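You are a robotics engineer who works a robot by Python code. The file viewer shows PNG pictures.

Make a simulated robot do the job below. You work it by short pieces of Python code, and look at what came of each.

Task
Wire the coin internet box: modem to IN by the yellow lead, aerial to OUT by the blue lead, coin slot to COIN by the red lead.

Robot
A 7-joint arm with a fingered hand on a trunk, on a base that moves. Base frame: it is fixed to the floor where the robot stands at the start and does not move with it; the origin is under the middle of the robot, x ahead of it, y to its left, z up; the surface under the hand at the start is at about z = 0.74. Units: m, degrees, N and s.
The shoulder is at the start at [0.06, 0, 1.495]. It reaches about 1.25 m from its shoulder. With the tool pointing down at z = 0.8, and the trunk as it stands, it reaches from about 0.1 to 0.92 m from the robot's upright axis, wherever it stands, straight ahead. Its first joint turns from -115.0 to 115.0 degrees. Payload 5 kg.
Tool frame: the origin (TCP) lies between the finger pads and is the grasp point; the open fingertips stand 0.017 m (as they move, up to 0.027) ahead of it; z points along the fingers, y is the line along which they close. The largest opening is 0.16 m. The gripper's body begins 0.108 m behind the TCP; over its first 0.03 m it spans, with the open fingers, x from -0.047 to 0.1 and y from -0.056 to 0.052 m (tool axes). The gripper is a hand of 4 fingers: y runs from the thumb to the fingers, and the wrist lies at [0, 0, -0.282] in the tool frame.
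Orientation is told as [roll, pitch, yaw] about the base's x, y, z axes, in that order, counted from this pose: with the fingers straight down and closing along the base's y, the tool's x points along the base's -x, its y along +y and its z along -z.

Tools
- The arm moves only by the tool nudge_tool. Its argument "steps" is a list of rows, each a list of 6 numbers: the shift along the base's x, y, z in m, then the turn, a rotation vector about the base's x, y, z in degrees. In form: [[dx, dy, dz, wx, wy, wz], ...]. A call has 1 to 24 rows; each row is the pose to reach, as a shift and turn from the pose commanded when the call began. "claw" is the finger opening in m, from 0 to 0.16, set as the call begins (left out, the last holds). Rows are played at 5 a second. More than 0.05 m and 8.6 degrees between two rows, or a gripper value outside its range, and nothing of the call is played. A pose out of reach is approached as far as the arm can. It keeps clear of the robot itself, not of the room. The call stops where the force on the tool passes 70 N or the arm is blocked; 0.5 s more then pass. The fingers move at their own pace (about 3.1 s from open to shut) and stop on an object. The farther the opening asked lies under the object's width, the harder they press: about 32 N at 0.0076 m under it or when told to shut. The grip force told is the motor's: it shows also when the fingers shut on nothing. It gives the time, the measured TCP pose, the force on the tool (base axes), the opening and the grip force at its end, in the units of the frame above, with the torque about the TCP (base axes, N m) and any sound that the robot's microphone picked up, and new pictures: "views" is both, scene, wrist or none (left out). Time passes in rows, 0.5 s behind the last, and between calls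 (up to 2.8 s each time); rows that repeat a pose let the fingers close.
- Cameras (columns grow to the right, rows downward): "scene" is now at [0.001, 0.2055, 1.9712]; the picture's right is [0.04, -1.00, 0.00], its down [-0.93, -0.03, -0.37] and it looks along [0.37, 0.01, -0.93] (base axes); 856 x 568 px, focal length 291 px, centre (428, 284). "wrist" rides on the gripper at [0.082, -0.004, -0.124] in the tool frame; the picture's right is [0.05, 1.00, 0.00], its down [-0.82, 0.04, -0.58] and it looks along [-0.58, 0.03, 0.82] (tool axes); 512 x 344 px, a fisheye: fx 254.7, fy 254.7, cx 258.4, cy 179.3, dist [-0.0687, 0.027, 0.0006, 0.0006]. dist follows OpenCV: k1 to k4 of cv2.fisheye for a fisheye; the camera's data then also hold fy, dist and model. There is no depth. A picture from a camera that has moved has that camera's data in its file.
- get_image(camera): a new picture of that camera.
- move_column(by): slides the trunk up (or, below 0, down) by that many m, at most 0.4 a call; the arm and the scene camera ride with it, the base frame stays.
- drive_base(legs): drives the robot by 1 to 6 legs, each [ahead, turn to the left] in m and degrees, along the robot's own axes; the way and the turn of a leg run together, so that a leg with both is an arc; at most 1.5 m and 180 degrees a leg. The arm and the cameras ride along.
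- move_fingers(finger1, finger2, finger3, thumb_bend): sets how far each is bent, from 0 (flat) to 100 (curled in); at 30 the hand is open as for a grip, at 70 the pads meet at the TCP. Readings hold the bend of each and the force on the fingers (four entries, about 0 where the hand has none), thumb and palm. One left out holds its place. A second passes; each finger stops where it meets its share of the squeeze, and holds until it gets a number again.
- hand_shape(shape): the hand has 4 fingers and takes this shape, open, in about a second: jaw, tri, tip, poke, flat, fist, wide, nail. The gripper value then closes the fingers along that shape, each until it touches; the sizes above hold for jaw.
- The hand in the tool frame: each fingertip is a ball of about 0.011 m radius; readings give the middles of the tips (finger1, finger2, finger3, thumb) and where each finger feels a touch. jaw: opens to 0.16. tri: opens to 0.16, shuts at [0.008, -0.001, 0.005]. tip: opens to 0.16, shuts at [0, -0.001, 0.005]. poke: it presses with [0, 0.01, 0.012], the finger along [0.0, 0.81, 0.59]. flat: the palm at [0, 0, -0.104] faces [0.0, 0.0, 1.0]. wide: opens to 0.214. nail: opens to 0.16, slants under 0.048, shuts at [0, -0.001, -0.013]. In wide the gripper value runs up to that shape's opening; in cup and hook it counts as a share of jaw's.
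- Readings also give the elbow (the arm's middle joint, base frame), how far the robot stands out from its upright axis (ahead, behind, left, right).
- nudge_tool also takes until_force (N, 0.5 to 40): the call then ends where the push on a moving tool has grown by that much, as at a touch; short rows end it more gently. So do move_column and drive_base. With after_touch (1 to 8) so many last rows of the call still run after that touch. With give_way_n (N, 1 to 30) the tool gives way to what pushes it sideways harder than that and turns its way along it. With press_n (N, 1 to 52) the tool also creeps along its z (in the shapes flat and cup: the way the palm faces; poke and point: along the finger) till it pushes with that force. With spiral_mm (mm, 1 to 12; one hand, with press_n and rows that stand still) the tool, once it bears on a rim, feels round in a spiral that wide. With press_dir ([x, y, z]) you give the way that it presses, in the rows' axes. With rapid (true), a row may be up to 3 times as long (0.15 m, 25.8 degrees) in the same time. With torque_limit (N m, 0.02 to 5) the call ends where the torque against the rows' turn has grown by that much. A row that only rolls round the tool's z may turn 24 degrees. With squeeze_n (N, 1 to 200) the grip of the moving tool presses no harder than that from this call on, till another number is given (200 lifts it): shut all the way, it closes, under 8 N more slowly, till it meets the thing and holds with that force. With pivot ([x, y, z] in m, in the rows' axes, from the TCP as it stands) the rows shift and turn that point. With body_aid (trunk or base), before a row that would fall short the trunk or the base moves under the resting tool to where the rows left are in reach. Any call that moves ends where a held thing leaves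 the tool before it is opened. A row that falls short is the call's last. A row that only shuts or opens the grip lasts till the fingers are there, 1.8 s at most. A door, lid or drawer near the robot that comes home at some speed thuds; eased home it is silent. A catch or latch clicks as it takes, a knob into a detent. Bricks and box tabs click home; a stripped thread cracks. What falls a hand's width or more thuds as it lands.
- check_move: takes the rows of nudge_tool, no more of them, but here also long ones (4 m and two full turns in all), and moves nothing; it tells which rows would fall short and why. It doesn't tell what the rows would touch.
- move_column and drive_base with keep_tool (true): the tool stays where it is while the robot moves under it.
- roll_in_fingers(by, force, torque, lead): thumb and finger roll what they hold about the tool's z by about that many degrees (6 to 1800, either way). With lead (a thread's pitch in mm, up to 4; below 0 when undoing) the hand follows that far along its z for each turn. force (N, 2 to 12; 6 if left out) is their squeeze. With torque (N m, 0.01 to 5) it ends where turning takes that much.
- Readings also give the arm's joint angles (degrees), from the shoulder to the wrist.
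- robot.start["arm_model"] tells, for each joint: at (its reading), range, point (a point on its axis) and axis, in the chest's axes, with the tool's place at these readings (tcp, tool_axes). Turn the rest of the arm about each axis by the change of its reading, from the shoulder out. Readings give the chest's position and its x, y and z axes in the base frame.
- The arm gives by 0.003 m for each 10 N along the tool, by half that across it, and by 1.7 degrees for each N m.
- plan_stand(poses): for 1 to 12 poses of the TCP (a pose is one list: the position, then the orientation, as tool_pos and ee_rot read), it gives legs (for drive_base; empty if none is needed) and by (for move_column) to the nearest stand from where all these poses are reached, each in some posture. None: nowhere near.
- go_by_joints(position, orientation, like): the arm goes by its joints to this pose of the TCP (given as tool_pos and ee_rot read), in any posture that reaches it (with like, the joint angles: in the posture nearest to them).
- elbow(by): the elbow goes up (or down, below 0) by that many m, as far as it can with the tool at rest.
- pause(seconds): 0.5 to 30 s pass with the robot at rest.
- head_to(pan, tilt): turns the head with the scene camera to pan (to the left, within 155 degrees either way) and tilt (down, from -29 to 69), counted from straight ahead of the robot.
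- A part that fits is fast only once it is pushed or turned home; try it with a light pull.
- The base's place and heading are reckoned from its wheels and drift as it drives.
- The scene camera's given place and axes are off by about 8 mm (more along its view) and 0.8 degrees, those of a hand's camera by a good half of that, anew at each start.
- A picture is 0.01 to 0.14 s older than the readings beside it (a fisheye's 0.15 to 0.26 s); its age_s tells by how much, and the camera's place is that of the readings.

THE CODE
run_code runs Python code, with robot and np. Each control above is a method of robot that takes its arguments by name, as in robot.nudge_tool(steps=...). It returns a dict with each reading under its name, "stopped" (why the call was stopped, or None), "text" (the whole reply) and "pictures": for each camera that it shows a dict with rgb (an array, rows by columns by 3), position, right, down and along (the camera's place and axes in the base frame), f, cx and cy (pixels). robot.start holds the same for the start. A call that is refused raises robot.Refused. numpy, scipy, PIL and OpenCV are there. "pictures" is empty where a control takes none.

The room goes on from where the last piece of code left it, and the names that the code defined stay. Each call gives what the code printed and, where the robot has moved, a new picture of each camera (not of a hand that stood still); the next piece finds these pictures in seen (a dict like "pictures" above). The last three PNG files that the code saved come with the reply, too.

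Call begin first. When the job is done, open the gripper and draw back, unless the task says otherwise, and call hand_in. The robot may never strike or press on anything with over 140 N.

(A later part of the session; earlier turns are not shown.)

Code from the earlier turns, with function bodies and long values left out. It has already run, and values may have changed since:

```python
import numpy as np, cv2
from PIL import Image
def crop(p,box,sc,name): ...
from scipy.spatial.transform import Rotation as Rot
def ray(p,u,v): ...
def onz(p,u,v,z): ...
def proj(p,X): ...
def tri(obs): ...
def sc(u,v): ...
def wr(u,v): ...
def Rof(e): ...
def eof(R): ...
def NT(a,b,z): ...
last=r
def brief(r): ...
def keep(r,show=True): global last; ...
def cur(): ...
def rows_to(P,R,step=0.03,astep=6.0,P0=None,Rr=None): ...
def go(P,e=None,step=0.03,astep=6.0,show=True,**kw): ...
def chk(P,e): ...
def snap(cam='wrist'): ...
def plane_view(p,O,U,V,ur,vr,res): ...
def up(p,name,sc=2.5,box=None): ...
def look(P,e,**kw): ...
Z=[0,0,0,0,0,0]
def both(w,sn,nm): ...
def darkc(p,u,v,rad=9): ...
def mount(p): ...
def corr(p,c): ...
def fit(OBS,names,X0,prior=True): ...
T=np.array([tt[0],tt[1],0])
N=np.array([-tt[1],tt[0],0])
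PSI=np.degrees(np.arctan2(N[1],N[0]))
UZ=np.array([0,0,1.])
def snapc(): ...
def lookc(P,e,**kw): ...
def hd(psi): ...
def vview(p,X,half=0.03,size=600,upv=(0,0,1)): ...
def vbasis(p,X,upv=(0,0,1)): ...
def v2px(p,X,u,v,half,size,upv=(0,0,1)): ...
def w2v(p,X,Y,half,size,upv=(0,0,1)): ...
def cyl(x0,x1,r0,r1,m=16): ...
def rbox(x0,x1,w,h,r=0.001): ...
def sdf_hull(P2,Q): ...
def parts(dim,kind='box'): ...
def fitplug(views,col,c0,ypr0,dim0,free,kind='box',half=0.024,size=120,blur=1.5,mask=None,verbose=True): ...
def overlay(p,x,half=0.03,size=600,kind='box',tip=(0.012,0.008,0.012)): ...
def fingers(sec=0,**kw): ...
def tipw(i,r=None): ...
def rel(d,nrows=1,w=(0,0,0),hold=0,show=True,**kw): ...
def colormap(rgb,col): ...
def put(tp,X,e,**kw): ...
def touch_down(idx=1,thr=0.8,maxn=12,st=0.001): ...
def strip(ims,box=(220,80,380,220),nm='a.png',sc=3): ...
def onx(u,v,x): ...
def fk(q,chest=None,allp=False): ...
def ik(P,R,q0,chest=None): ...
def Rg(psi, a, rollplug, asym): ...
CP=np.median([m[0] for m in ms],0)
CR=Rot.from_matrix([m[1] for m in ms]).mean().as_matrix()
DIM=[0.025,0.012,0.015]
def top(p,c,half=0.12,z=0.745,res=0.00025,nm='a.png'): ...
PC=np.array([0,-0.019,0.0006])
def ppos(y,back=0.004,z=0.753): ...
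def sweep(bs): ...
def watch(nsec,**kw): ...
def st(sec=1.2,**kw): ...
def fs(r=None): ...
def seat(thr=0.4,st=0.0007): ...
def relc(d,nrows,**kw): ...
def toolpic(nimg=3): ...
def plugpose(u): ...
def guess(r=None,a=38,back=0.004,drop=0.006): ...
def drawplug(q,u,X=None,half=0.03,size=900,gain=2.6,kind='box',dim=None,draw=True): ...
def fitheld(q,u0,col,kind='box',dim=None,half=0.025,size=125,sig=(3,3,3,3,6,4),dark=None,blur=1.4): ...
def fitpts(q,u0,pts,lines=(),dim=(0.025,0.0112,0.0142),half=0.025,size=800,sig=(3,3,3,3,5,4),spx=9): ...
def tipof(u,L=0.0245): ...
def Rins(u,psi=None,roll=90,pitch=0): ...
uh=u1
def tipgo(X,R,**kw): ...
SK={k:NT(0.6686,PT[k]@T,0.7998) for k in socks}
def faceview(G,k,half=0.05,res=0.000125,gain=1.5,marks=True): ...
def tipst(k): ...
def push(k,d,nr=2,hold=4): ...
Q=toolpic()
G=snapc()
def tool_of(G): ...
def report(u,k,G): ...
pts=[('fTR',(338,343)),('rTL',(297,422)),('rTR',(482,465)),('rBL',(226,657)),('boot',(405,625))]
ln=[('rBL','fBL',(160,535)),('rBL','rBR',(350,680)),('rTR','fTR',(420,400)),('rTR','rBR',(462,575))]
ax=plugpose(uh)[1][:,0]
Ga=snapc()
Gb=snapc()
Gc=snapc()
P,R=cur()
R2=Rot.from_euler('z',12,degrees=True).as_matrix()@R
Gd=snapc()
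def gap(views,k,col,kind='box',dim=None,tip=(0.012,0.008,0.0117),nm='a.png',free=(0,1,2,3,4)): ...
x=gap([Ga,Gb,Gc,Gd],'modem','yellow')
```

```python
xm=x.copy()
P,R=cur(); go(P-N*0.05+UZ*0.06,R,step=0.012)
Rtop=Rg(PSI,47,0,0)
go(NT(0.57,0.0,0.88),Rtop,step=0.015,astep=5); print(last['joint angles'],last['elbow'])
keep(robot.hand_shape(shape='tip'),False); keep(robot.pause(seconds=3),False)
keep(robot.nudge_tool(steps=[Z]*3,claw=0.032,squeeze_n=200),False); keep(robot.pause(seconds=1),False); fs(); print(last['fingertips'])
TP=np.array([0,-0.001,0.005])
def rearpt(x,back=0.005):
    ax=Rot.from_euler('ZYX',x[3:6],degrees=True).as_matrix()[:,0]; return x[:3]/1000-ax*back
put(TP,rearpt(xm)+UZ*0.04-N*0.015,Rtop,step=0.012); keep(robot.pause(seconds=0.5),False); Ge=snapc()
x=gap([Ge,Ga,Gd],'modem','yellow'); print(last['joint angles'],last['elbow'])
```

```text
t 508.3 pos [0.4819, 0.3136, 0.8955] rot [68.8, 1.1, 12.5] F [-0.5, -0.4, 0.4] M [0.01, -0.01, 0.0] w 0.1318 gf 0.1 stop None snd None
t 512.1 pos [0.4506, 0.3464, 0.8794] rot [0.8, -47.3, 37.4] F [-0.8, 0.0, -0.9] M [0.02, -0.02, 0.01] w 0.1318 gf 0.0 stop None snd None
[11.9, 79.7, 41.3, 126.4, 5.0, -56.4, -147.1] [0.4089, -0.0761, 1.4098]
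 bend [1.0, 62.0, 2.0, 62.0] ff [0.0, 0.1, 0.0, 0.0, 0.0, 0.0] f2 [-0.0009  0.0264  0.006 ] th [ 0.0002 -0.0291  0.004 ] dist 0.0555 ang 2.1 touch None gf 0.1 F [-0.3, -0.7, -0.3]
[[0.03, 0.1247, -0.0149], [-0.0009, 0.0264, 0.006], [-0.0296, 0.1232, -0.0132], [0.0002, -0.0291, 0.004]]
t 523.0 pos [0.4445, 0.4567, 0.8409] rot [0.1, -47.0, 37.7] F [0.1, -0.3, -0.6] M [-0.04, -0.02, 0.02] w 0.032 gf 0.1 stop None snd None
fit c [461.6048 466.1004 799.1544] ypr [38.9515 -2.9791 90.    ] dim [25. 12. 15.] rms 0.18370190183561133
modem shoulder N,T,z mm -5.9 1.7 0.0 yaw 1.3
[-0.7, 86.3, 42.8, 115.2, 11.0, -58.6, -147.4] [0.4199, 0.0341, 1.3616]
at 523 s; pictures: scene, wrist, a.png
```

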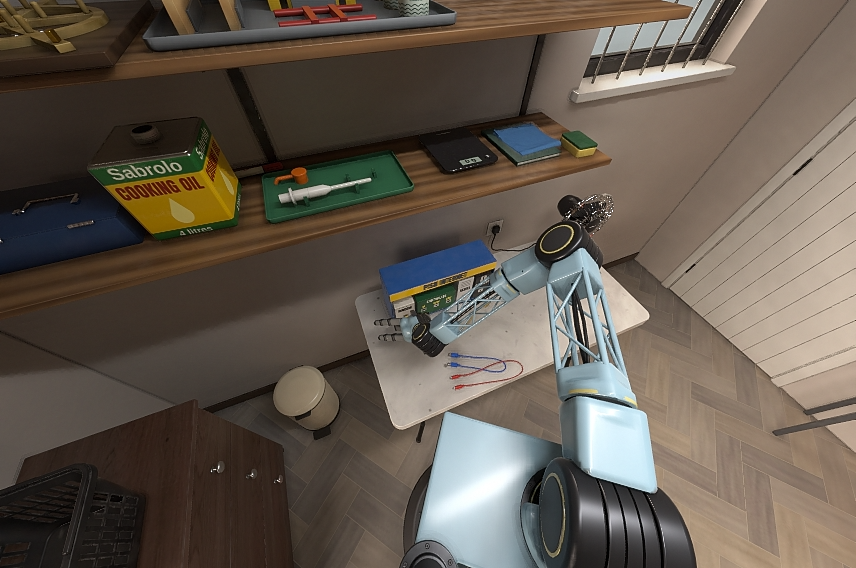

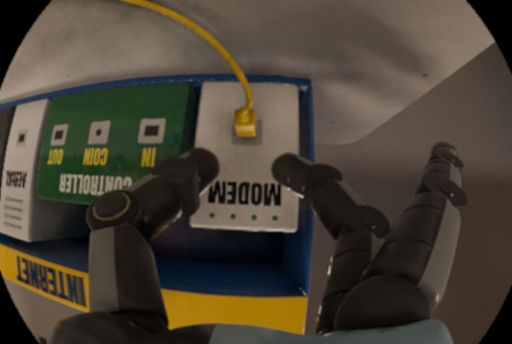

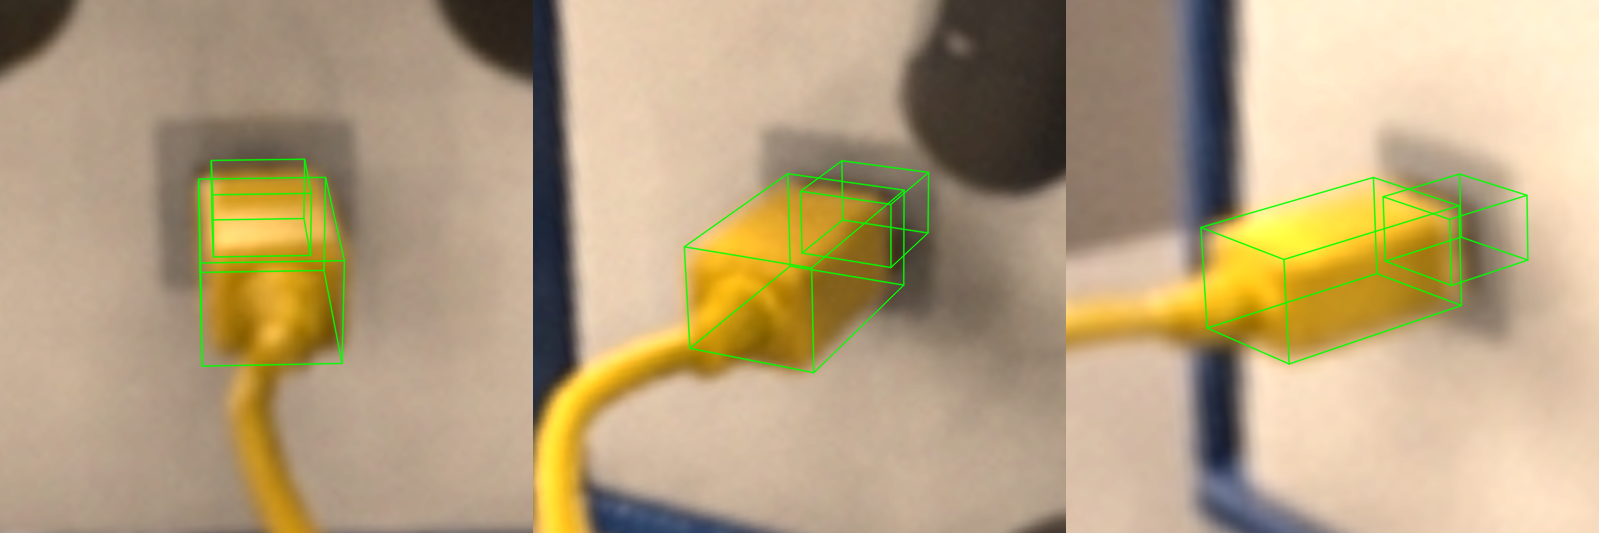

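```python
tgt=SK['modem']-N*0.0228+T*0.0012+UZ*0.0
put(TP,tgt+UZ*0.012,Rtop,step=0.006,until_force=3); put(TP,tgt,Rtop,step=0.003,until_force=3); keep(robot.pause(seconds=0.5),False)
def pst(k):
    P,R=cur(); X=P+R@TP-SK[k]; F=np.array(last.get('mean force') or last['contact_force']); M=np.array(last['moment'])
    print(' pinch N,T,z mm',round(X@N*1000,1),round(X@T*1000,1),round(X[2]*1000,1),' F N,T,z',round(F@N,1),round(F@T,1),round(F[2],1),' M',round(M@N,2),round(M@T,2),round(M[2],2),'ff',last['finger forces'],'w',last['grip_width'],[l for l in last['text'].split('\n') if any(w in l for w in('sound','click','heard','stopped'))])
    return F
pst('modem'); ims=[snapc()]
keep(robot.nudge_tool(steps=[Z]*10,claw=0.0,squeeze_n=8),False); F=pst('modem'); fs(); ims.append(snapc())
strip(ims,(180,100,320,220),sc=5)
```

```text
t 525.0 pos [0.4526, 0.463, 0.8145] rot [-0.7, -46.8, 38.2] F [0.0, 0.1, 0.3] M [0.0, 0.02, -0.02] w 0.032 gf 0.0 stop None snd None
t 526.3 pos [0.4533, 0.4619, 0.8032] rot [0.0, -47.1, 37.7] F [-0.5, -0.4, 0.7] M [0.0, 0.0, -0.03] w 0.032 gf 0.1 stop None snd None
 pinch N,T,z mm -23.7 1.2 -0.2  F N,T,z 0.0 -0.2 -0.1  M 0.02 0.02 0.01 ff [0.1, 0.1, 0.0, 0.0, 0.1, 0.1] w 0.032 []
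 pinch N,T,z mm -23.3 1.0 -0.4  F N,T,z 0.7 -0.2 -0.0  M 0.02 0.04 0.04 ff [0.0, 7.5, 0.0, 0.0, 6.9, 0.1] w 0.0122 []
 bend [27.0, 68.0, 27.0, 66.0] ff [0.0, 7.5, 0.0, 0.0, 6.9, 0.1] f2 [-0.0002  0.0153  0.0056] th [-0.0001 -0.0175  0.0035] dist 0.0329 ang 3.7 touch [None, [0.0003, 0.0071, 0.0063], None, [-0.0002, -0.008, 0.0032]] gf 7.8 F [0.9, 0.6, 0.1]
at 530 s; pictures: scene, wrist, a.png
```

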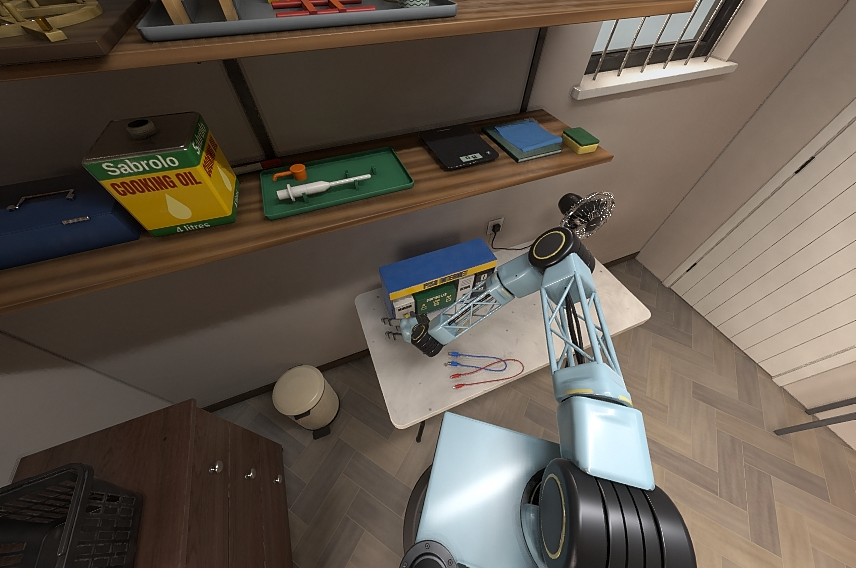

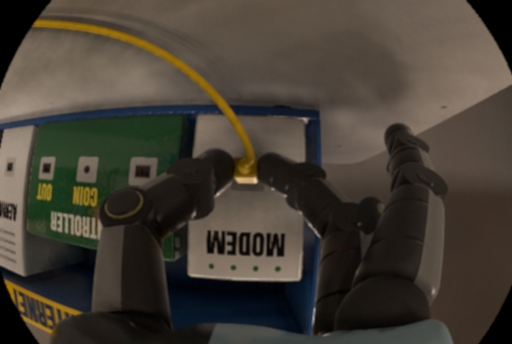

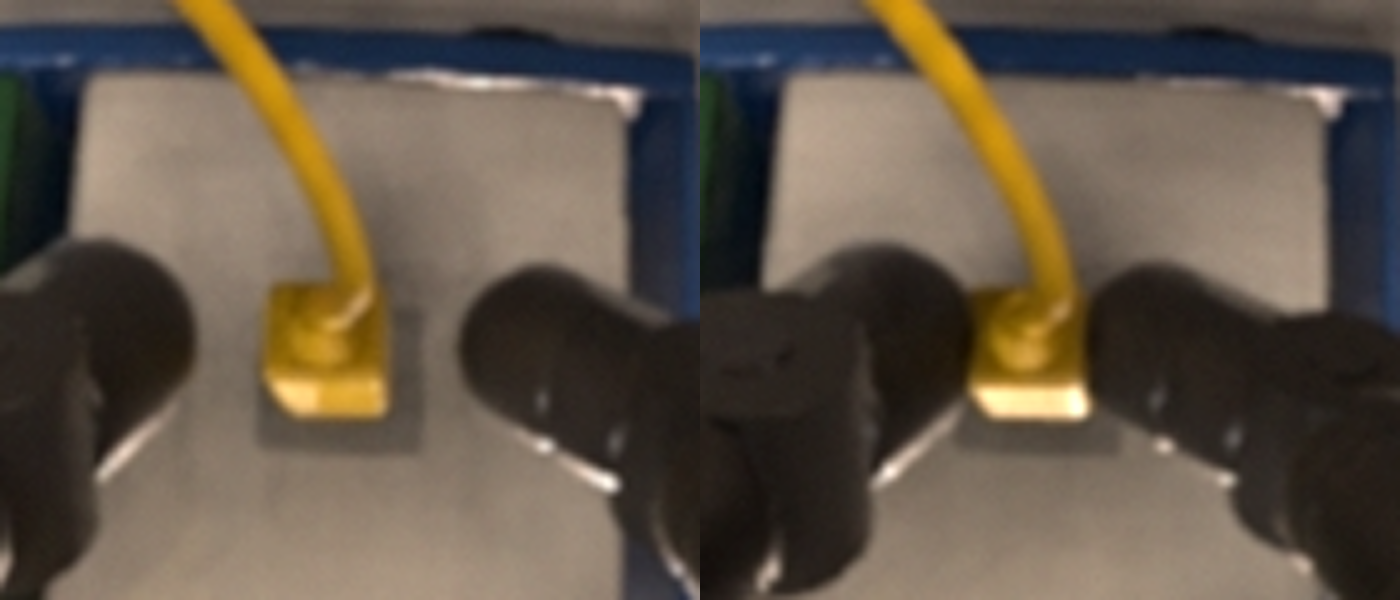

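```python
keep(robot.nudge_tool(steps=[Z]*8,claw=0.0,squeeze_n=28),False); F=pst('modem'); fs(); print(last['fingertips'])
for i in range(12):
    r=rel(N*0.0012,2,hold=3,show=False); F=pst('modem')
    if -F@N>19 or r['stopped']: break
fs()
```

```text
pinch N,T,z mm -22.5 2.3 -0.0  F N,T,z 1.6 -1.0 0.2  M -0.0 -0.01 0.03 ff [0.0, 25.3, 0.0, 0.0, 23.8, 0.0] w 0.0109 []
 bend [27.0, 68.0, 27.0, 67.0] ff [0.0, 25.3, 0.0, 0.0, 23.8, 0.0] f2 [-0.0007  0.014   0.0059] th [ 0.0001 -0.0166  0.0029] dist 0.0308 ang 5.6 touch [None, [0.0011, 0.0067, 0.0061], None, [0.0001, -0.0081, 0.0037]] gf 28.0 F [1.4, 2.7, -0.1]
[[0.03, 0.0949, 0.0038], [-0.0007, 0.014, 0.0059], [-0.0299, 0.0956, 0.0046], [0.0001, -0.0166, 0.0029]]
 pinch N,T,z mm -22.3 2.2 -0.2  F N,T,z -1.8 -1.6 0.1  M 0.01 -0.02 0.04 ff [0.1, 26.3, 0.1, 0.0, 24.9, 0.0] w 0.011 []
 pinch N,T,z mm -22.3 2.3 0.2  F N,T,z -2.6 -1.2 0.0  M 0.03 -0.0 0.05 ff [0.1, 26.1, 0.0, 0.0, 24.9, 0.0] w 0.011 []
 pinch N,T,z mm -23.3 1.4 0.5  F N,T,z -7.9 -0.1 0.1  M 0.04 -0.02 0.02 ff [0.1, 26.9, 0.1, 0.0, 26.6, 0.0] w 0.0114 []
 pinch N,T,z mm -23.1 1.5 0.9  F N,T,z -9.4 -0.5 0.3  M -0.01 -0.03 0.0 ff [0.0, 27.5, 0.1, 0.1, 26.7, 0.0] w 0.0115 []
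 pinch N,T,z mm -21.2 2.0 0.1  F N,T,z -11.4 -0.8 0.0  M 0.04 -0.07 0.01 ff [0.0, 28.3, 0.0, 0.0, 27.0, 0.0] w 0.0115 []
 pinch N,T,z mm -19.7 1.6 -0.0  F N,T,z -10.0 -0.9 0.1  M 0.02 -0.06 0.05 ff [0.0, 28.4, 0.1, 0.1, 26.5, 0.1] w 0.0115 []
 pinch N,T,z mm -17.7 1.4 -0.6  F N,T,z -9.9 -2.2 0.2  M 0.03 -0.03 0.07 ff [0.0, 28.7, 0.1, 0.0, 26.3, 0.0] w 0.0115 ['heard: snap']
 pinch N,T,z mm -17.7 1.4 0.2  F N,T,z -11.0 -2.3 0.3  M -0.0 -0.03 0.1 ff [0.0, 29.2, 0.1, 0.0, 26.3, 0.0] w 0.0115 []
 pinch N,T,z mm -17.6 1.4 0.4  F N,T,z -12.5 -3.0 0.3  M 0.04 -0.11 0.04 ff [0.1, 29.6, 0.1, 0.0, 26.5, 0.0] w 0.0116 []
 pinch N,T,z mm -16.9 0.5 -0.1  F N,T,z -15.2 -2.2 -0.1  M 0.01 -0.04 0.04 ff [0.0, 30.1, 0.0, 0.1, 27.0, 0.1] w 0.0121 []
 pinch N,T,z mm -16.6 0.3 -0.3  F N,T,z -17.4 -1.8 0.0  M 0.02 -0.02 0.02 ff [0.0, 30.3, 0.0, 0.0, 28.3, 0.0] w 0.0122 []
 pinch N,T,z mm -17.1 0.8 -0.9  F N,T,z -17.4 -2.0 -0.0  M -0.01 -0.07 0.01 ff [0.0, 30.5, 0.0, 0.0, 28.4, 0.0] w 0.0122 []
 bend [27.0, 68.0, 27.0, 67.0] ff [0.0, 30.5, 0.0, 0.0, 28.4, 0.0] f2 [0.0009 0.0145 0.0061] th [-0.0006 -0.0156  0.0038] dist 0.0302 ang 4.4 touch [None, [-0.0001, 0.0082, 0.0057], None, [-0.0004, -0.0076, 0.0032]] gf 27.1 F [-16.5, -9.4, 0.0]
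at 545 s; pictures: scene, wrist
```

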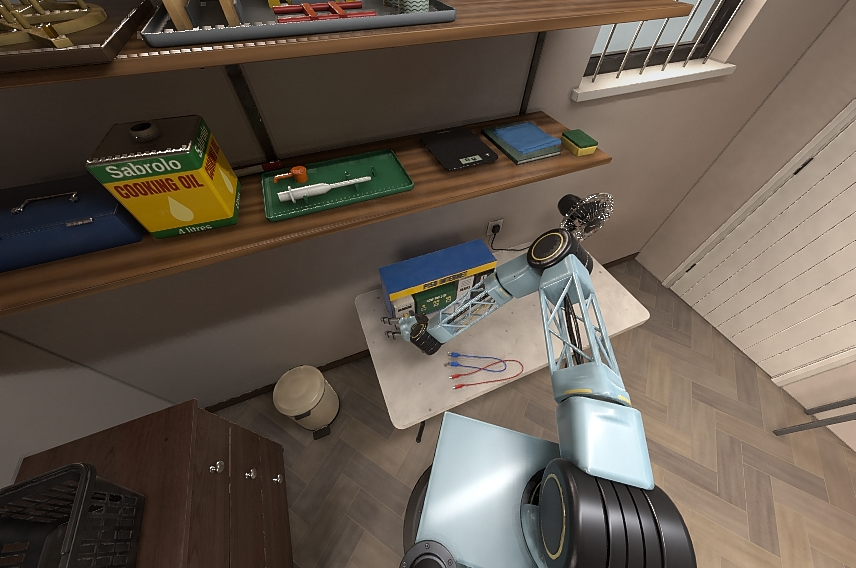

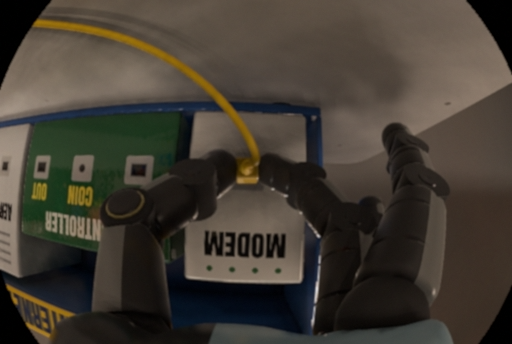

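```python
for i in range(12):
    r=rel(-N*0.0012+T*(-0.0002),2,hold=3,show=False); F=pst('modem')
    if F@N>2.5 or r['stopped']: break
r=rel(N*0.001,2,hold=3,show=False); F=pst('modem')
keep(robot.nudge_tool(steps=[Z]*6,claw=0.034),False); pst('modem'); print(last['bend'])
rel(UZ*0.035-N*0.02,6,until_force=3); keep(robot.pause(seconds=0.5),False); Ga=snapc()
go(NT(0.60,0.02,0.88),Rg(PSI+20,25,0,0),step=0.015,astep=4); keep(robot.pause(seconds=0.5),False); Gb=snapc()
x=gap([Ga,Gb],'modem','yellow',free=(0,1,2))
Sg=snap('scene'); crop(Sg,(370,250,570,400),6,'b.png')
```

```text
pinch N,T,z mm -17.1 0.8 -0.9  F N,T,z -15.6 -2.7 0.1  M 0.01 -0.07 0.04 ff [0.0, 30.5, 0.1, 0.1, 28.0, 0.0] w 0.0122 []
 pinch N,T,z mm -17.3 0.8 -0.9  F N,T,z -13.2 -2.1 0.1  M 0.06 -0.05 0.04 ff [0.0, 30.1, 0.0, 0.0, 27.8, 0.1] w 0.0122 []
 pinch N,T,z mm -17.3 0.8 -0.9  F N,T,z -11.1 -1.8 0.2  M 0.05 -0.05 0.02 ff [0.0, 29.7, 0.0, 0.1, 28.1, 0.1] w 0.0122 []
 pinch N,T,z mm -17.4 0.6 -0.9  F N,T,z -9.4 -1.2 0.3  M 0.0 0.0 -0.01 ff [0.1, 29.3, 0.0, 0.1, 28.2, 0.0] w 0.0121 []
 pinch N,T,z mm -17.5 0.7 -0.9  F N,T,z -6.1 -2.2 0.0  M 0.02 -0.02 0.03 ff [0.1, 29.5, 0.0, 0.0, 27.2, 0.1] w 0.0121 []
 pinch N,T,z mm -16.8 1.2 0.2  F N,T,z -3.8 -2.5 0.0  M 0.02 0.01 0.03 ff [0.1, 29.1, 0.0, 0.0, 27.3, 0.0] w 0.0121 []
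 pinch N,T,z mm -17.1 1.2 0.1  F N,T,z -0.9 -2.3 0.1  M 0.04 0.0 0.01 ff [0.0, 29.0, 0.0, 0.1, 26.4, 0.0] w 0.0121 []
 pinch N,T,z mm -17.2 1.2 0.1  F N,T,z 1.6 -2.4 -0.2  M 0.01 -0.02 0.0 ff [0.0, 28.4, 0.0, 0.1, 26.1, 0.0] w 0.0117 []
 pinch N,T,z mm -17.3 1.2 0.2  F N,T,z 3.6 -2.2 -0.2  M -0.01 -0.03 0.04 ff [0.0, 27.7, 0.0, 0.0, 26.0, 0.0] w 0.0116 []
 pinch N,T,z mm -17.3 1.1 0.2  F N,T,z 3.7 -1.6 0.1  M -0.01 0.01 0.0 ff [0.0, 27.8, 0.0, 0.1, 26.0, 0.0] w 0.0116 []
 pinch N,T,z mm -17.3 1.2 0.2  F N,T,z -0.1 -0.0 0.4  M -0.01 -0.01 -0.03 ff [0.0, 0.0, 0.0, 0.0, 0.1, 0.0] w 0.0346 []
[2.0, 62.0, 1.0, 62.0]
t 560.9 pos [0.4412, 0.4537, 0.838] rot [0.1, -47.0, 37.7] F [0.9, 0.1, 0.9] M [0.03, 0.0, 0.0] w 0.0346 gf 0.1 stop None snd None
t 563.8 pos [0.4874, 0.3502, 0.8815] rot [0.2, -25.1, 57.4] F [-0.6, -0.3, 0.3] M [0.0, -0.05, -0.01] w 0.0346 gf 0.1 stop None snd None
fit c [465.9714 470.9214 800.355 ] ypr [37.648  0.    90.   ] dim [25. 12. 15.] rms 0.22648756071444484
modem shoulder N,T,z mm 0.5 0.9 0.6 yaw 0.0
at 564 s; pictures: scene, wrist, a.png, b.png
```

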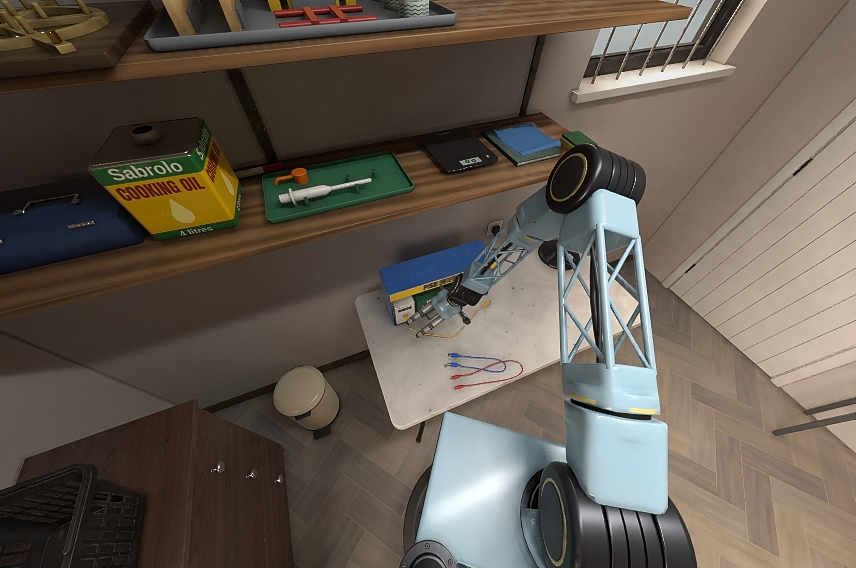

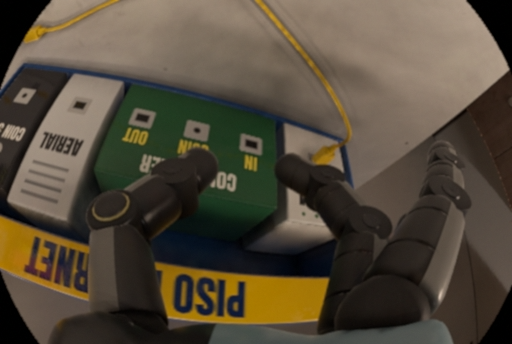

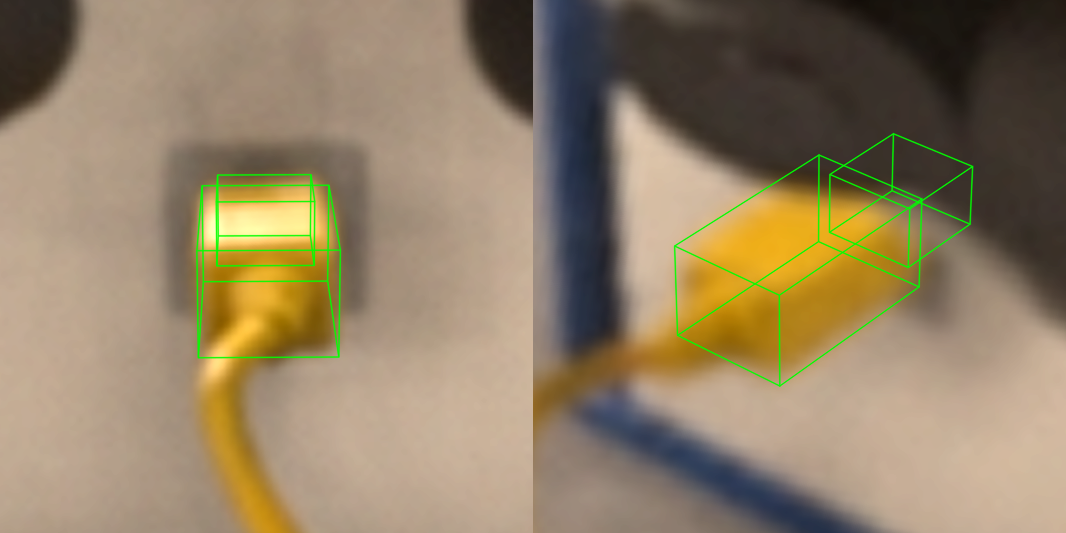

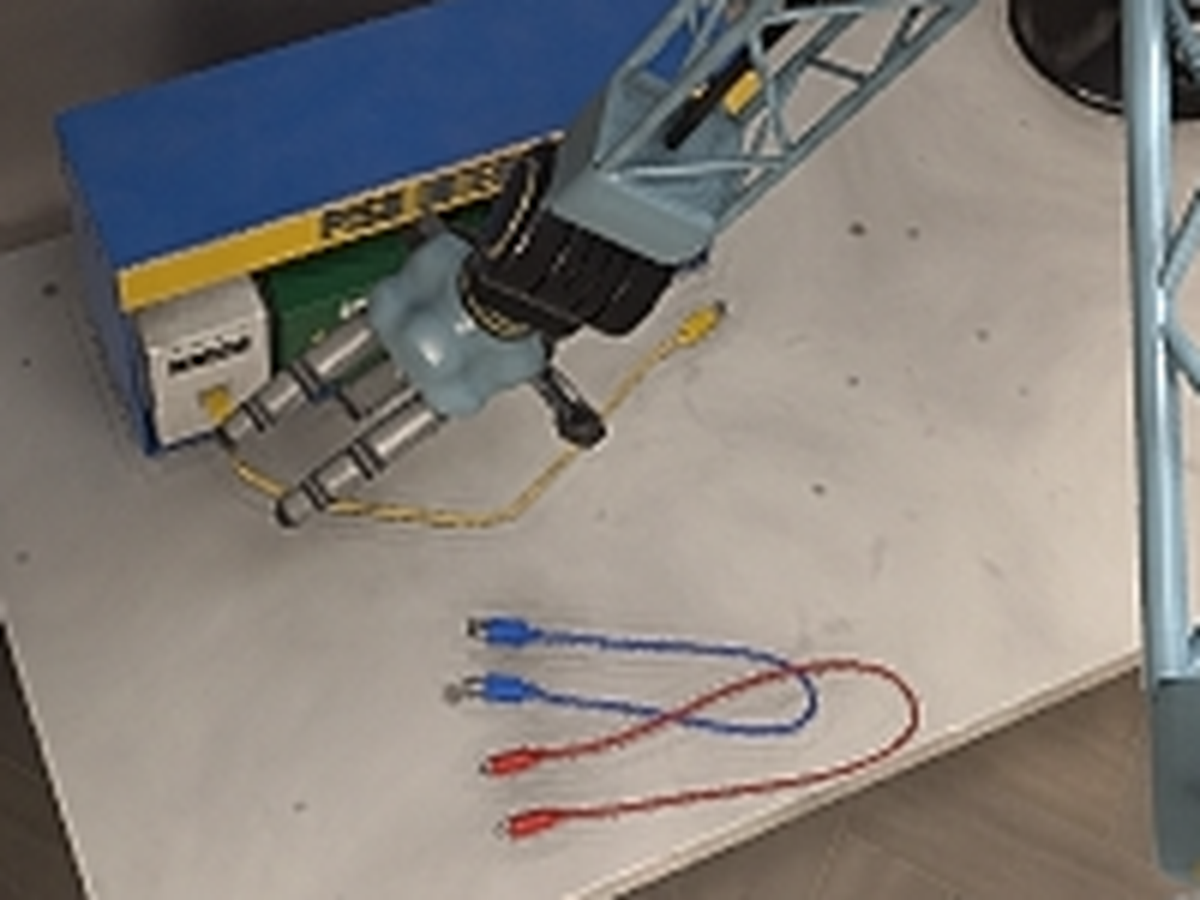

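```python
go(NT(0.55,0.12,0.88),Rg(PSI,20,0,0),step=0.02,astep=5)
Ga=lookc(NT(0.58,0.27,0.82),Rg(PSI,20,0,0),step=0.02)
Gb=lookc(NT(0.52,0.33,0.82),Rg(5,15,0,0),step=0.02)
c=onz(Sg,370+700/6,250+328/6,0.747); print(c@N,c@T)
top(Ga,NT(0.6,0.25,0),nm='a.png'); top(Gb,NT(0.6,0.25,0),nm='b.png')
```

```text
t 566.0 pos [0.5081, 0.2423, 0.8784] rot [0.4, -20.2, 37.2] F [-0.5, -0.8, 0.8] M [0.02, 0.02, 0.03] w 0.0346 gf 0.1 stop None snd None
t 568.2 pos [0.6248, 0.1382, 0.8213] rot [-0.2, -19.8, 38.0] F [-0.6, 0.3, 0.2] M [-0.01, 0.02, 0.0] w 0.0346 gf 0.0 stop None snd None
t 570.5 pos [0.6132, 0.0564, 0.8196] rot [-0.1, -14.8, 4.9] F [-0.3, -0.4, 0.0] M [-0.01, 0.0, 0.03] w 0.0346 gf 0.1 stop None snd None
0.6278231592137454 0.2848529570083619
top view centre N,T 0.6000000000000001 0.2500000000000001 px 480.0 res 0.00025
top view centre N,T 0.6000000000000001 0.2500000000000001 px 480.0 res 0.00025
at 571 s; pictures: scene, wrist, a.png, b.png
```

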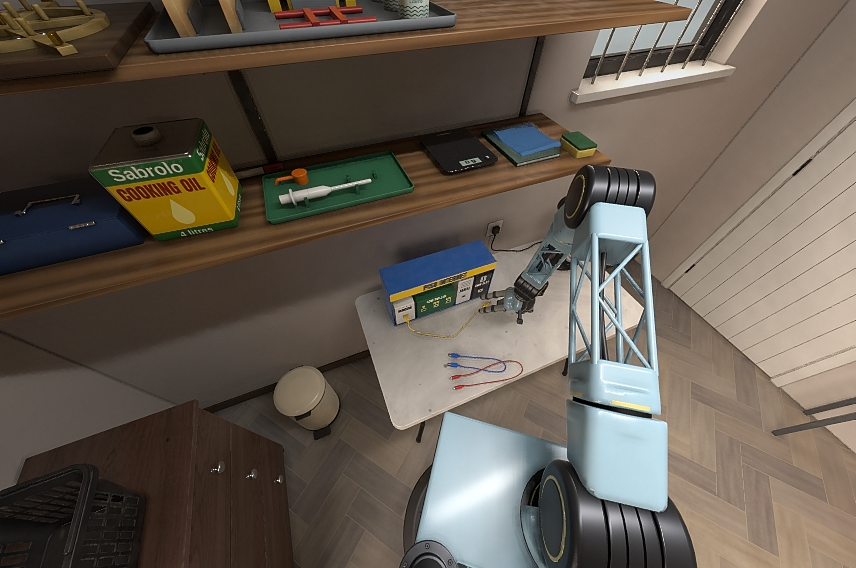

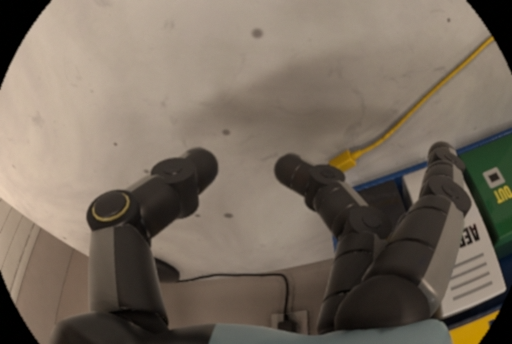

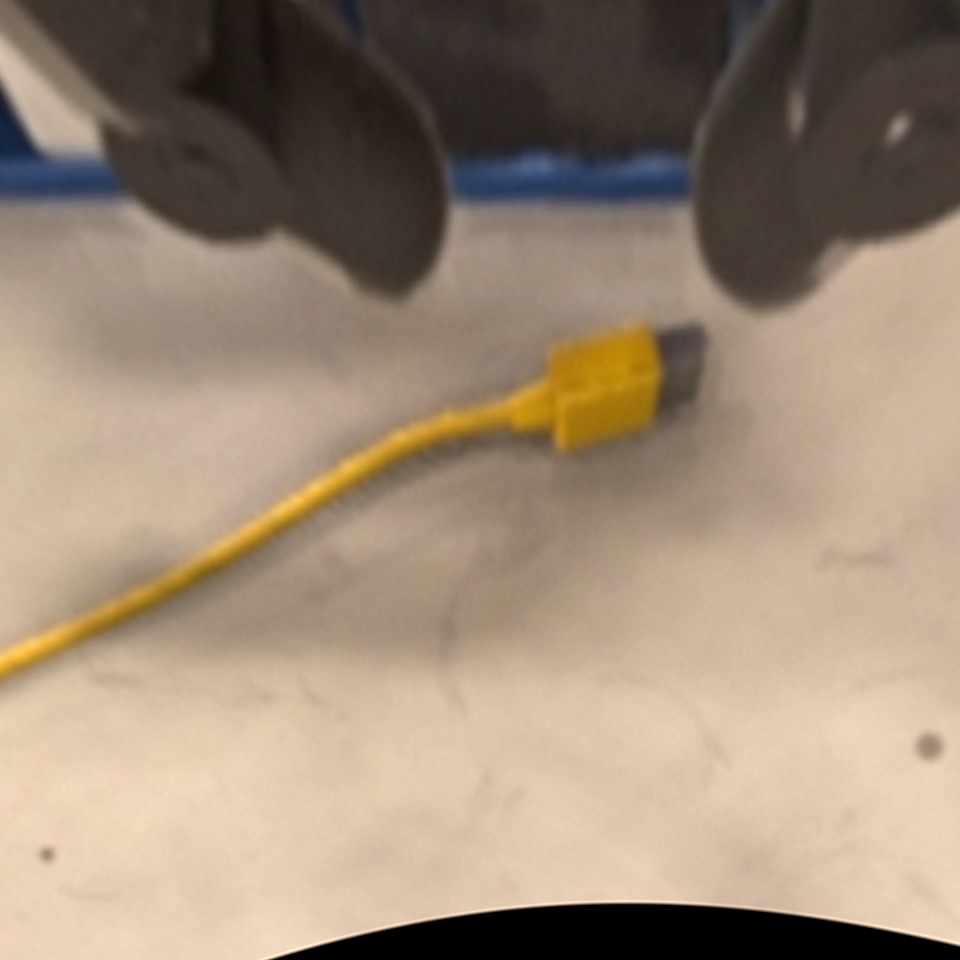

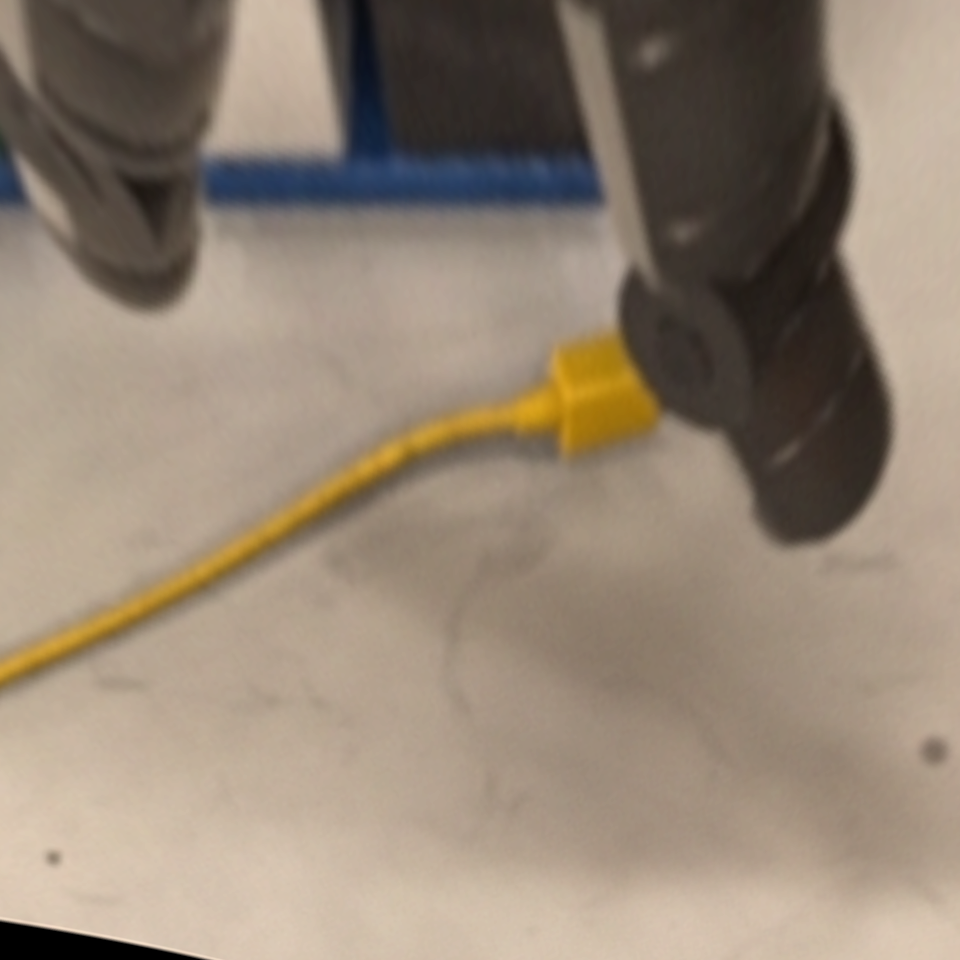

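```python
y2=fitplug([Ga],'yellow',NT(0.622,0.281,0.7468),[-39,0,0],DIM,[0,1,3]); print(y2[:3]@N,y2[:3]@T)
go(NT(0.56,0.28,0.83),Rg(50,33,0,3),step=0.02)
keep(robot.nudge_tool(steps=[Z],squeeze_n=26),False)
fingers(4.5,finger3=100,finger1=0,finger2=69,thumb_bend=69)
Rs=Rg(y2[3]+90,33,0,3); fw=hd(y2[3]+90)
p0=y2[:3]/1000+fw*0.021
put(TP,[p0[0],p0[1],0.79],Rs,step=0.008,until_force=3); keep(robot.pause(seconds=0.5),False); G=snapc()
y2b=fitplug([G],'yellow',y2[:3]/1000,y2[3:6],DIM,[0,1,3]); print([(round(tipw(i)@N,4),round(tipw(i)[2],4)) for i in range(4)])
put(TP,[p0[0],p0[1],0.7575],Rs,step=0.003,until_force=2.5); fs()
```

```text
fit c [662.8319 156.9776 746.8   ] ypr [-36.2218   0.       0.    ] dim [25. 12. 15.] rms 0.12089783128640604
620.6992084121911 280.57198647546835
t 573.2 pos [0.6147, 0.1203, 0.8292] rot [2.9, -32.7, 50.2] F [0.1, 1.0, -0.3] M [0.01, -0.02, 0.0] w 0.0346 gf 0.1 stop None snd None
bend [0.0, 69.0, 94.0, 69.0] ff [0.0, 0.1, 0.0, 0.1, 0.0, 0.0] tips [[0.0299, 0.1257, -0.0167], [-0.0004, 0.0119, 0.0069], [-0.0301, -0.0272, -0.0367], [-0.0001, -0.0152, 0.0043]] w 0.1309 gf 0.1
t 583.3 pos [0.6727, 0.1738, 0.7962] rot [3.2, -33.4, 53.7] F [0.4, 0.5, -0.6] M [0.06, 0.01, 0.01] w 0.1309 gf 0.1 stop None snd None
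fit c [664.3869 157.1377 746.8   ] ypr [-36.2244   0.       0.    ] dim [25. 12. 15.] rms 0.0985491511309912
[(np.float64(0.5677), np.float64(0.7996)), (np.float64(0.6388), np.float64(0.7913)), (np.float64(0.6426), np.float64(0.8545)), (np.float64(0.6456), np.float64(0.7921))]
t 586.6 pos [0.6732, 0.1716, 0.7604] rot [2.9, -33.0, 53.8] F [-0.4, 0.8, 0.5] M [0.0, -0.04, -0.02] w 0.1309 gf 0.0 stop None snd None
 bend [0.0, 69.0, 100.0, 69.0] ff [0.1, 0.0, 0.2, 0.0, 0.6, 0.0] f2 [-0.0004  0.0119  0.0069] th [-0.0001 -0.0152  0.0043] dist 0.0272 ang 5.5 touch [None, None, None, [0.0075, -0.0167, 0.0177]] gf 0.0 F [-0.4, 0.8, 0.5]
at 587 s; pictures: scene, wrist
```

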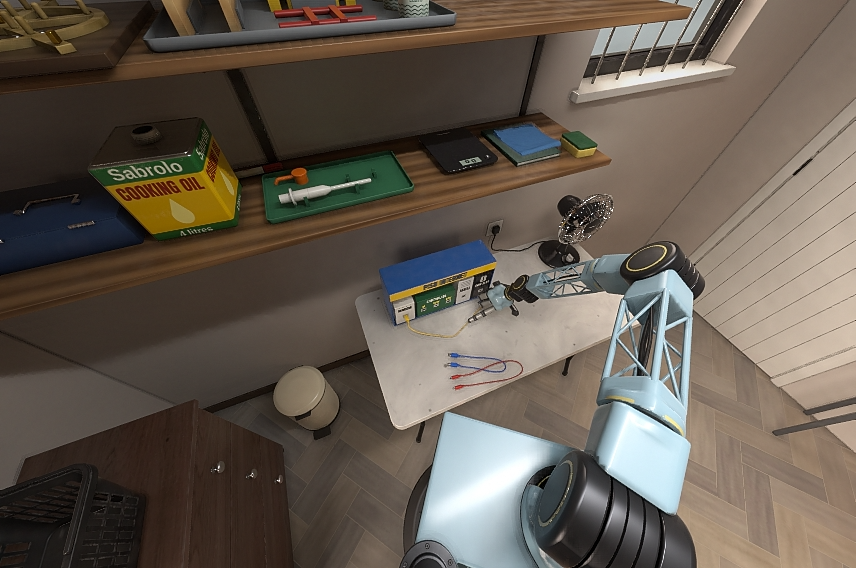

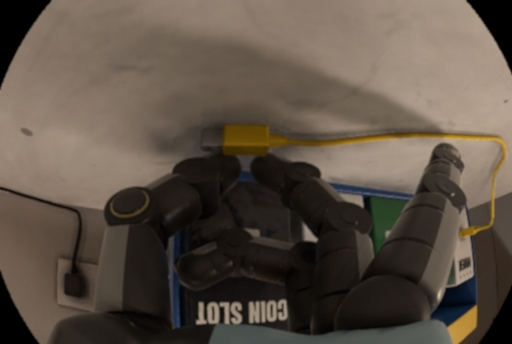

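```python
rel(UZ*0.0008,1); ims=[]
for i in range(3):
    r=rel(-N*0.032,12,until_force=4); keep(robot.pause(seconds=0.5),False); fs(); ims.append(snapc())
strip(ims,(170,90,330,190),sc=3.3)
```

```text
t 587.1 pos [0.6731, 0.1715, 0.7604] rot [2.9, -33.0, 53.8] F [-0.7, -0.1, 0.7] M [0.0, 0.0, -0.02] w 0.1303 gf 0.1 stop None snd None
t 590.0 pos [0.647, 0.1511, 0.7631] rot [2.9, -33.0, 53.8] F [-0.7, -0.2, 0.3] M [-0.01, -0.03, 0.04] w 0.1307 gf 0.1 stop None snd None
 bend [0.0, 69.0, 100.0, 69.0] ff [0.1, 0.1, 0.0, 0.0, 0.0, 0.0] f2 [-0.0004  0.0119  0.0069] th [-0.0005 -0.0144  0.0036] dist 0.0265 ang 7.2 touch None gf 0.0 F [-0.2, -0.2, -0.4]
t 593.3 pos [0.6228, 0.1323, 0.7608] rot [2.9, -33.0, 53.8] F [0.3, 0.1, -0.5] M [0.03, 0.04, 0.02] w 0.1308 gf 0.2 stop None snd None
 bend [0.0, 69.0, 100.0, 69.0] ff [0.0, 0.2, 0.0, 0.0, 0.0, 0.0] f2 [-0.0004  0.0119  0.0069] th [-0.0005 -0.0144  0.0036] dist 0.0265 ang 7.2 touch None gf 0.2 F [0.0, -0.2, 0.0]
t 596.8 pos [0.5975, 0.1125, 0.762] rot [2.9, -33.0, 53.8] F [0.2, -0.6, 1.1] M [-0.02, -0.02, -0.01] w 0.1307 gf 0.1 stop None snd None
 bend [0.0, 69.0, 100.0, 69.0] ff [0.1, 0.0, 0.1, 0.0, 0.0, 0.0] f2 [-0.0004  0.0119  0.0069] th [-0.0005 -0.0144  0.0036] dist 0.0265 ang 7.2 touch None gf 0.0 F [-0.2, 0.3, 0.1]
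at 597 s; pictures: scene, wrist, a.png
```

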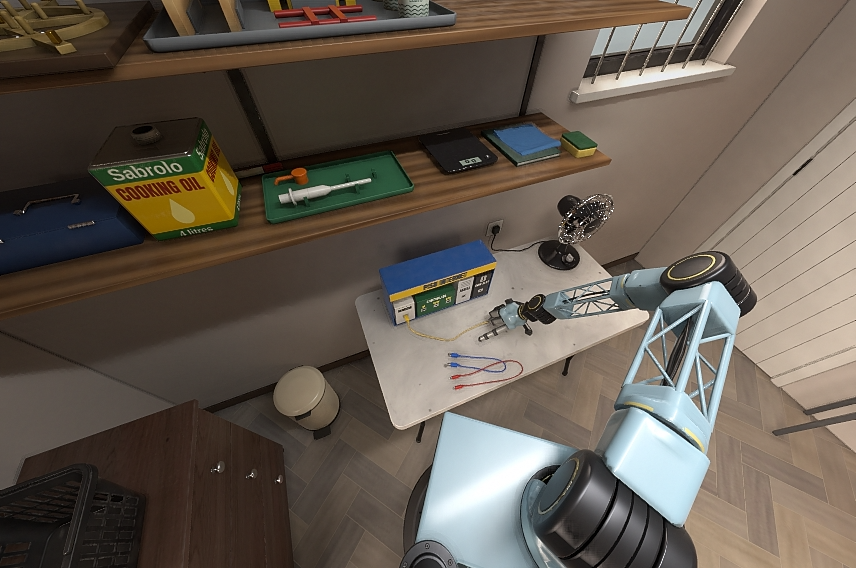

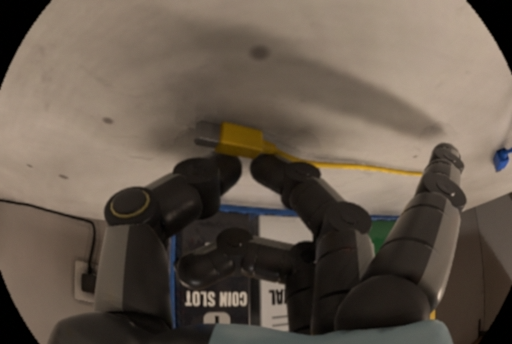

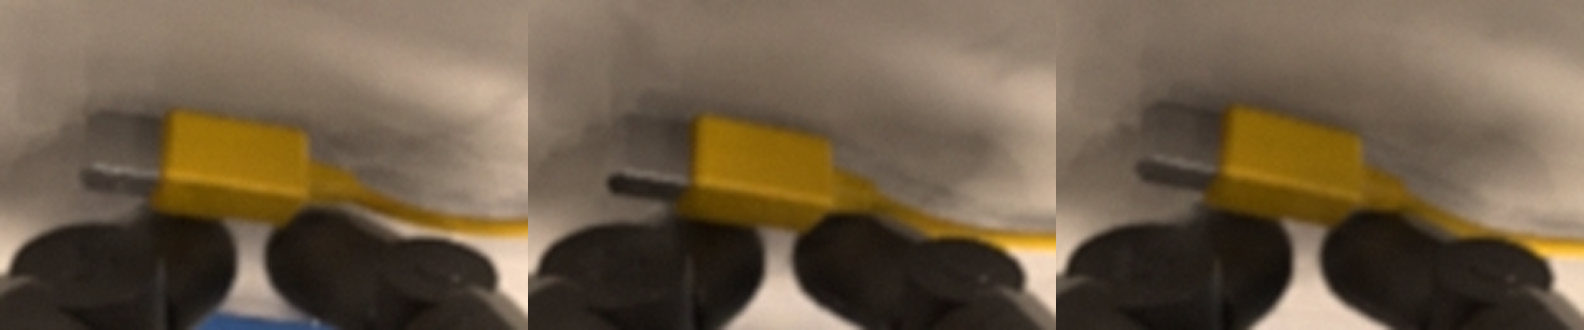

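```python
rel(N*0.004,1); rel(UZ*0.05,5); fingers(1.5,finger2=55,thumb_bend=53); Ga=snapc()
c=onz(ims[-1],242,140,0.7468); print(c@N,c@T)
y2=fitplug([Ga],'yellow',c,[-48,0,0],DIM,[0,1,3])
TILT=42; ASY=-13
Rp=Rg(y2[3],TILT,0,ASY)
go(NT(0.50,0.25,0.87),Rg(0,25,0,0),step=0.02,astep=5)
fingers(1.5,finger2=76,thumb_bend=54,finger3=77)
put(PC,ppos(y2,z=0.825),Rp,step=0.02,astep=5); keep(robot.pause(seconds=0.5)); Gb=snapc()
yb=fitplug([Gb],'yellow',y2[:3]/1000,y2[3:6],DIM,[0,1,3]); yc=fitplug([Ga,Gb],'yellow',y2[:3]/1000,y2[3:6],DIM,[0,1,2,3])
print(last['joint angles'],last['elbow'],[(round(tipw(i)@N,3),round(tipw(i)[2],3)) for i in range(4)],yc[:3]@N,yc[:3]@T)
Image.fromarray(np.hstack([overlay(Ga,yc),overlay(Gb,yc)])).save('b.png')
```

```text
t 597.9 pos [0.601, 0.115, 0.7613] rot [2.9, -33.0, 53.8] F [-0.1, 0.1, -0.2] M [0.04, -0.03, -0.04] w 0.1307 gf 0.0 stop None snd None
t 599.4 pos [0.5992, 0.1143, 0.811] rot [2.9, -33.0, 53.8] F [0.5, 0.1, 0.3] M [-0.03, 0.0, 0.01] w 0.1307 gf 0.1 stop None snd None
bend [0.0, 55.0, 100.0, 53.0] ff [0.0, 0.1, 0.1, 0.1, 0.0, 0.0] tips [[0.0299, 0.1257, -0.0167], [-0.0004, 0.0406, 0.0054], [-0.0289, -0.0247, -0.0521], [0.0, -0.0466, 0.0043]] w 0.1618 gf 0.1
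0.5293987085147 0.2824807948147555
fit c [590.8604  97.883  746.8   ] ypr [-61.4366   0.       0.    ] dim [25. 12. 15.] rms 0.15666379311940284
t 605.0 pos [0.5486, 0.1088, 0.8719] rot [0.2, -24.8, 0.1] F [0.4, 0.2, -0.4] M [0.01, 0.02, 0.03] w 0.1618 gf 0.1 stop None snd None
bend [0.0, 76.0, 79.0, 54.0] ff [0.1, 0.0, 0.0, 0.1, 0.0, 0.1] tips [[0.0299, 0.1257, -0.0167], [0.0004, -0.0019, -0.0025], [-0.0301, -0.0078, -0.0073], [0.0008, -0.0445, 0.0044]] w 0.1604 gf 0.0
t 611.2 pos [0.604, 0.1061, 0.821] rot [-14.1, -41.9, -60.5] F [-7.8, -3.4, 0.0] M [-0.12, 0.28, 0.31] w 0.1515 gf 3.6 stop None snd None
t 611.7 pos [0.6041, 0.1063, 0.8212] rot [-14.1, -42.2, -60.7] F [-7.5, -2.4, 0.3] M [-0.1, 0.28, 0.3] w 0.151 gf 3.6 stop None snd None
fit c [589.0789  96.9826 746.8   ] ypr [-62.6951   0.       0.    ] dim [25. 12. 15.] rms 0.09437592515945624
fit c [589.5027  97.4454 748.0311] ypr [-62.3719   0.       0.    ] dim [25. 12. 15.] rms 0.16200776154140598
[-15.8, 78.4, 13.1, 79.1, 111.1, -62.5, -128.1] [0.3977, 0.1436, 1.4216] [(np.float64(0.661), np.float64(0.788)), (np.float64(0.542), np.float64(0.823)), (np.float64(0.537), np.float64(0.846)), (np.float64(0.5), np.float64(0.826))] 526.2759058942262 282.9181754837906
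at 612 s; pictures: scene, wrist, b.png
```

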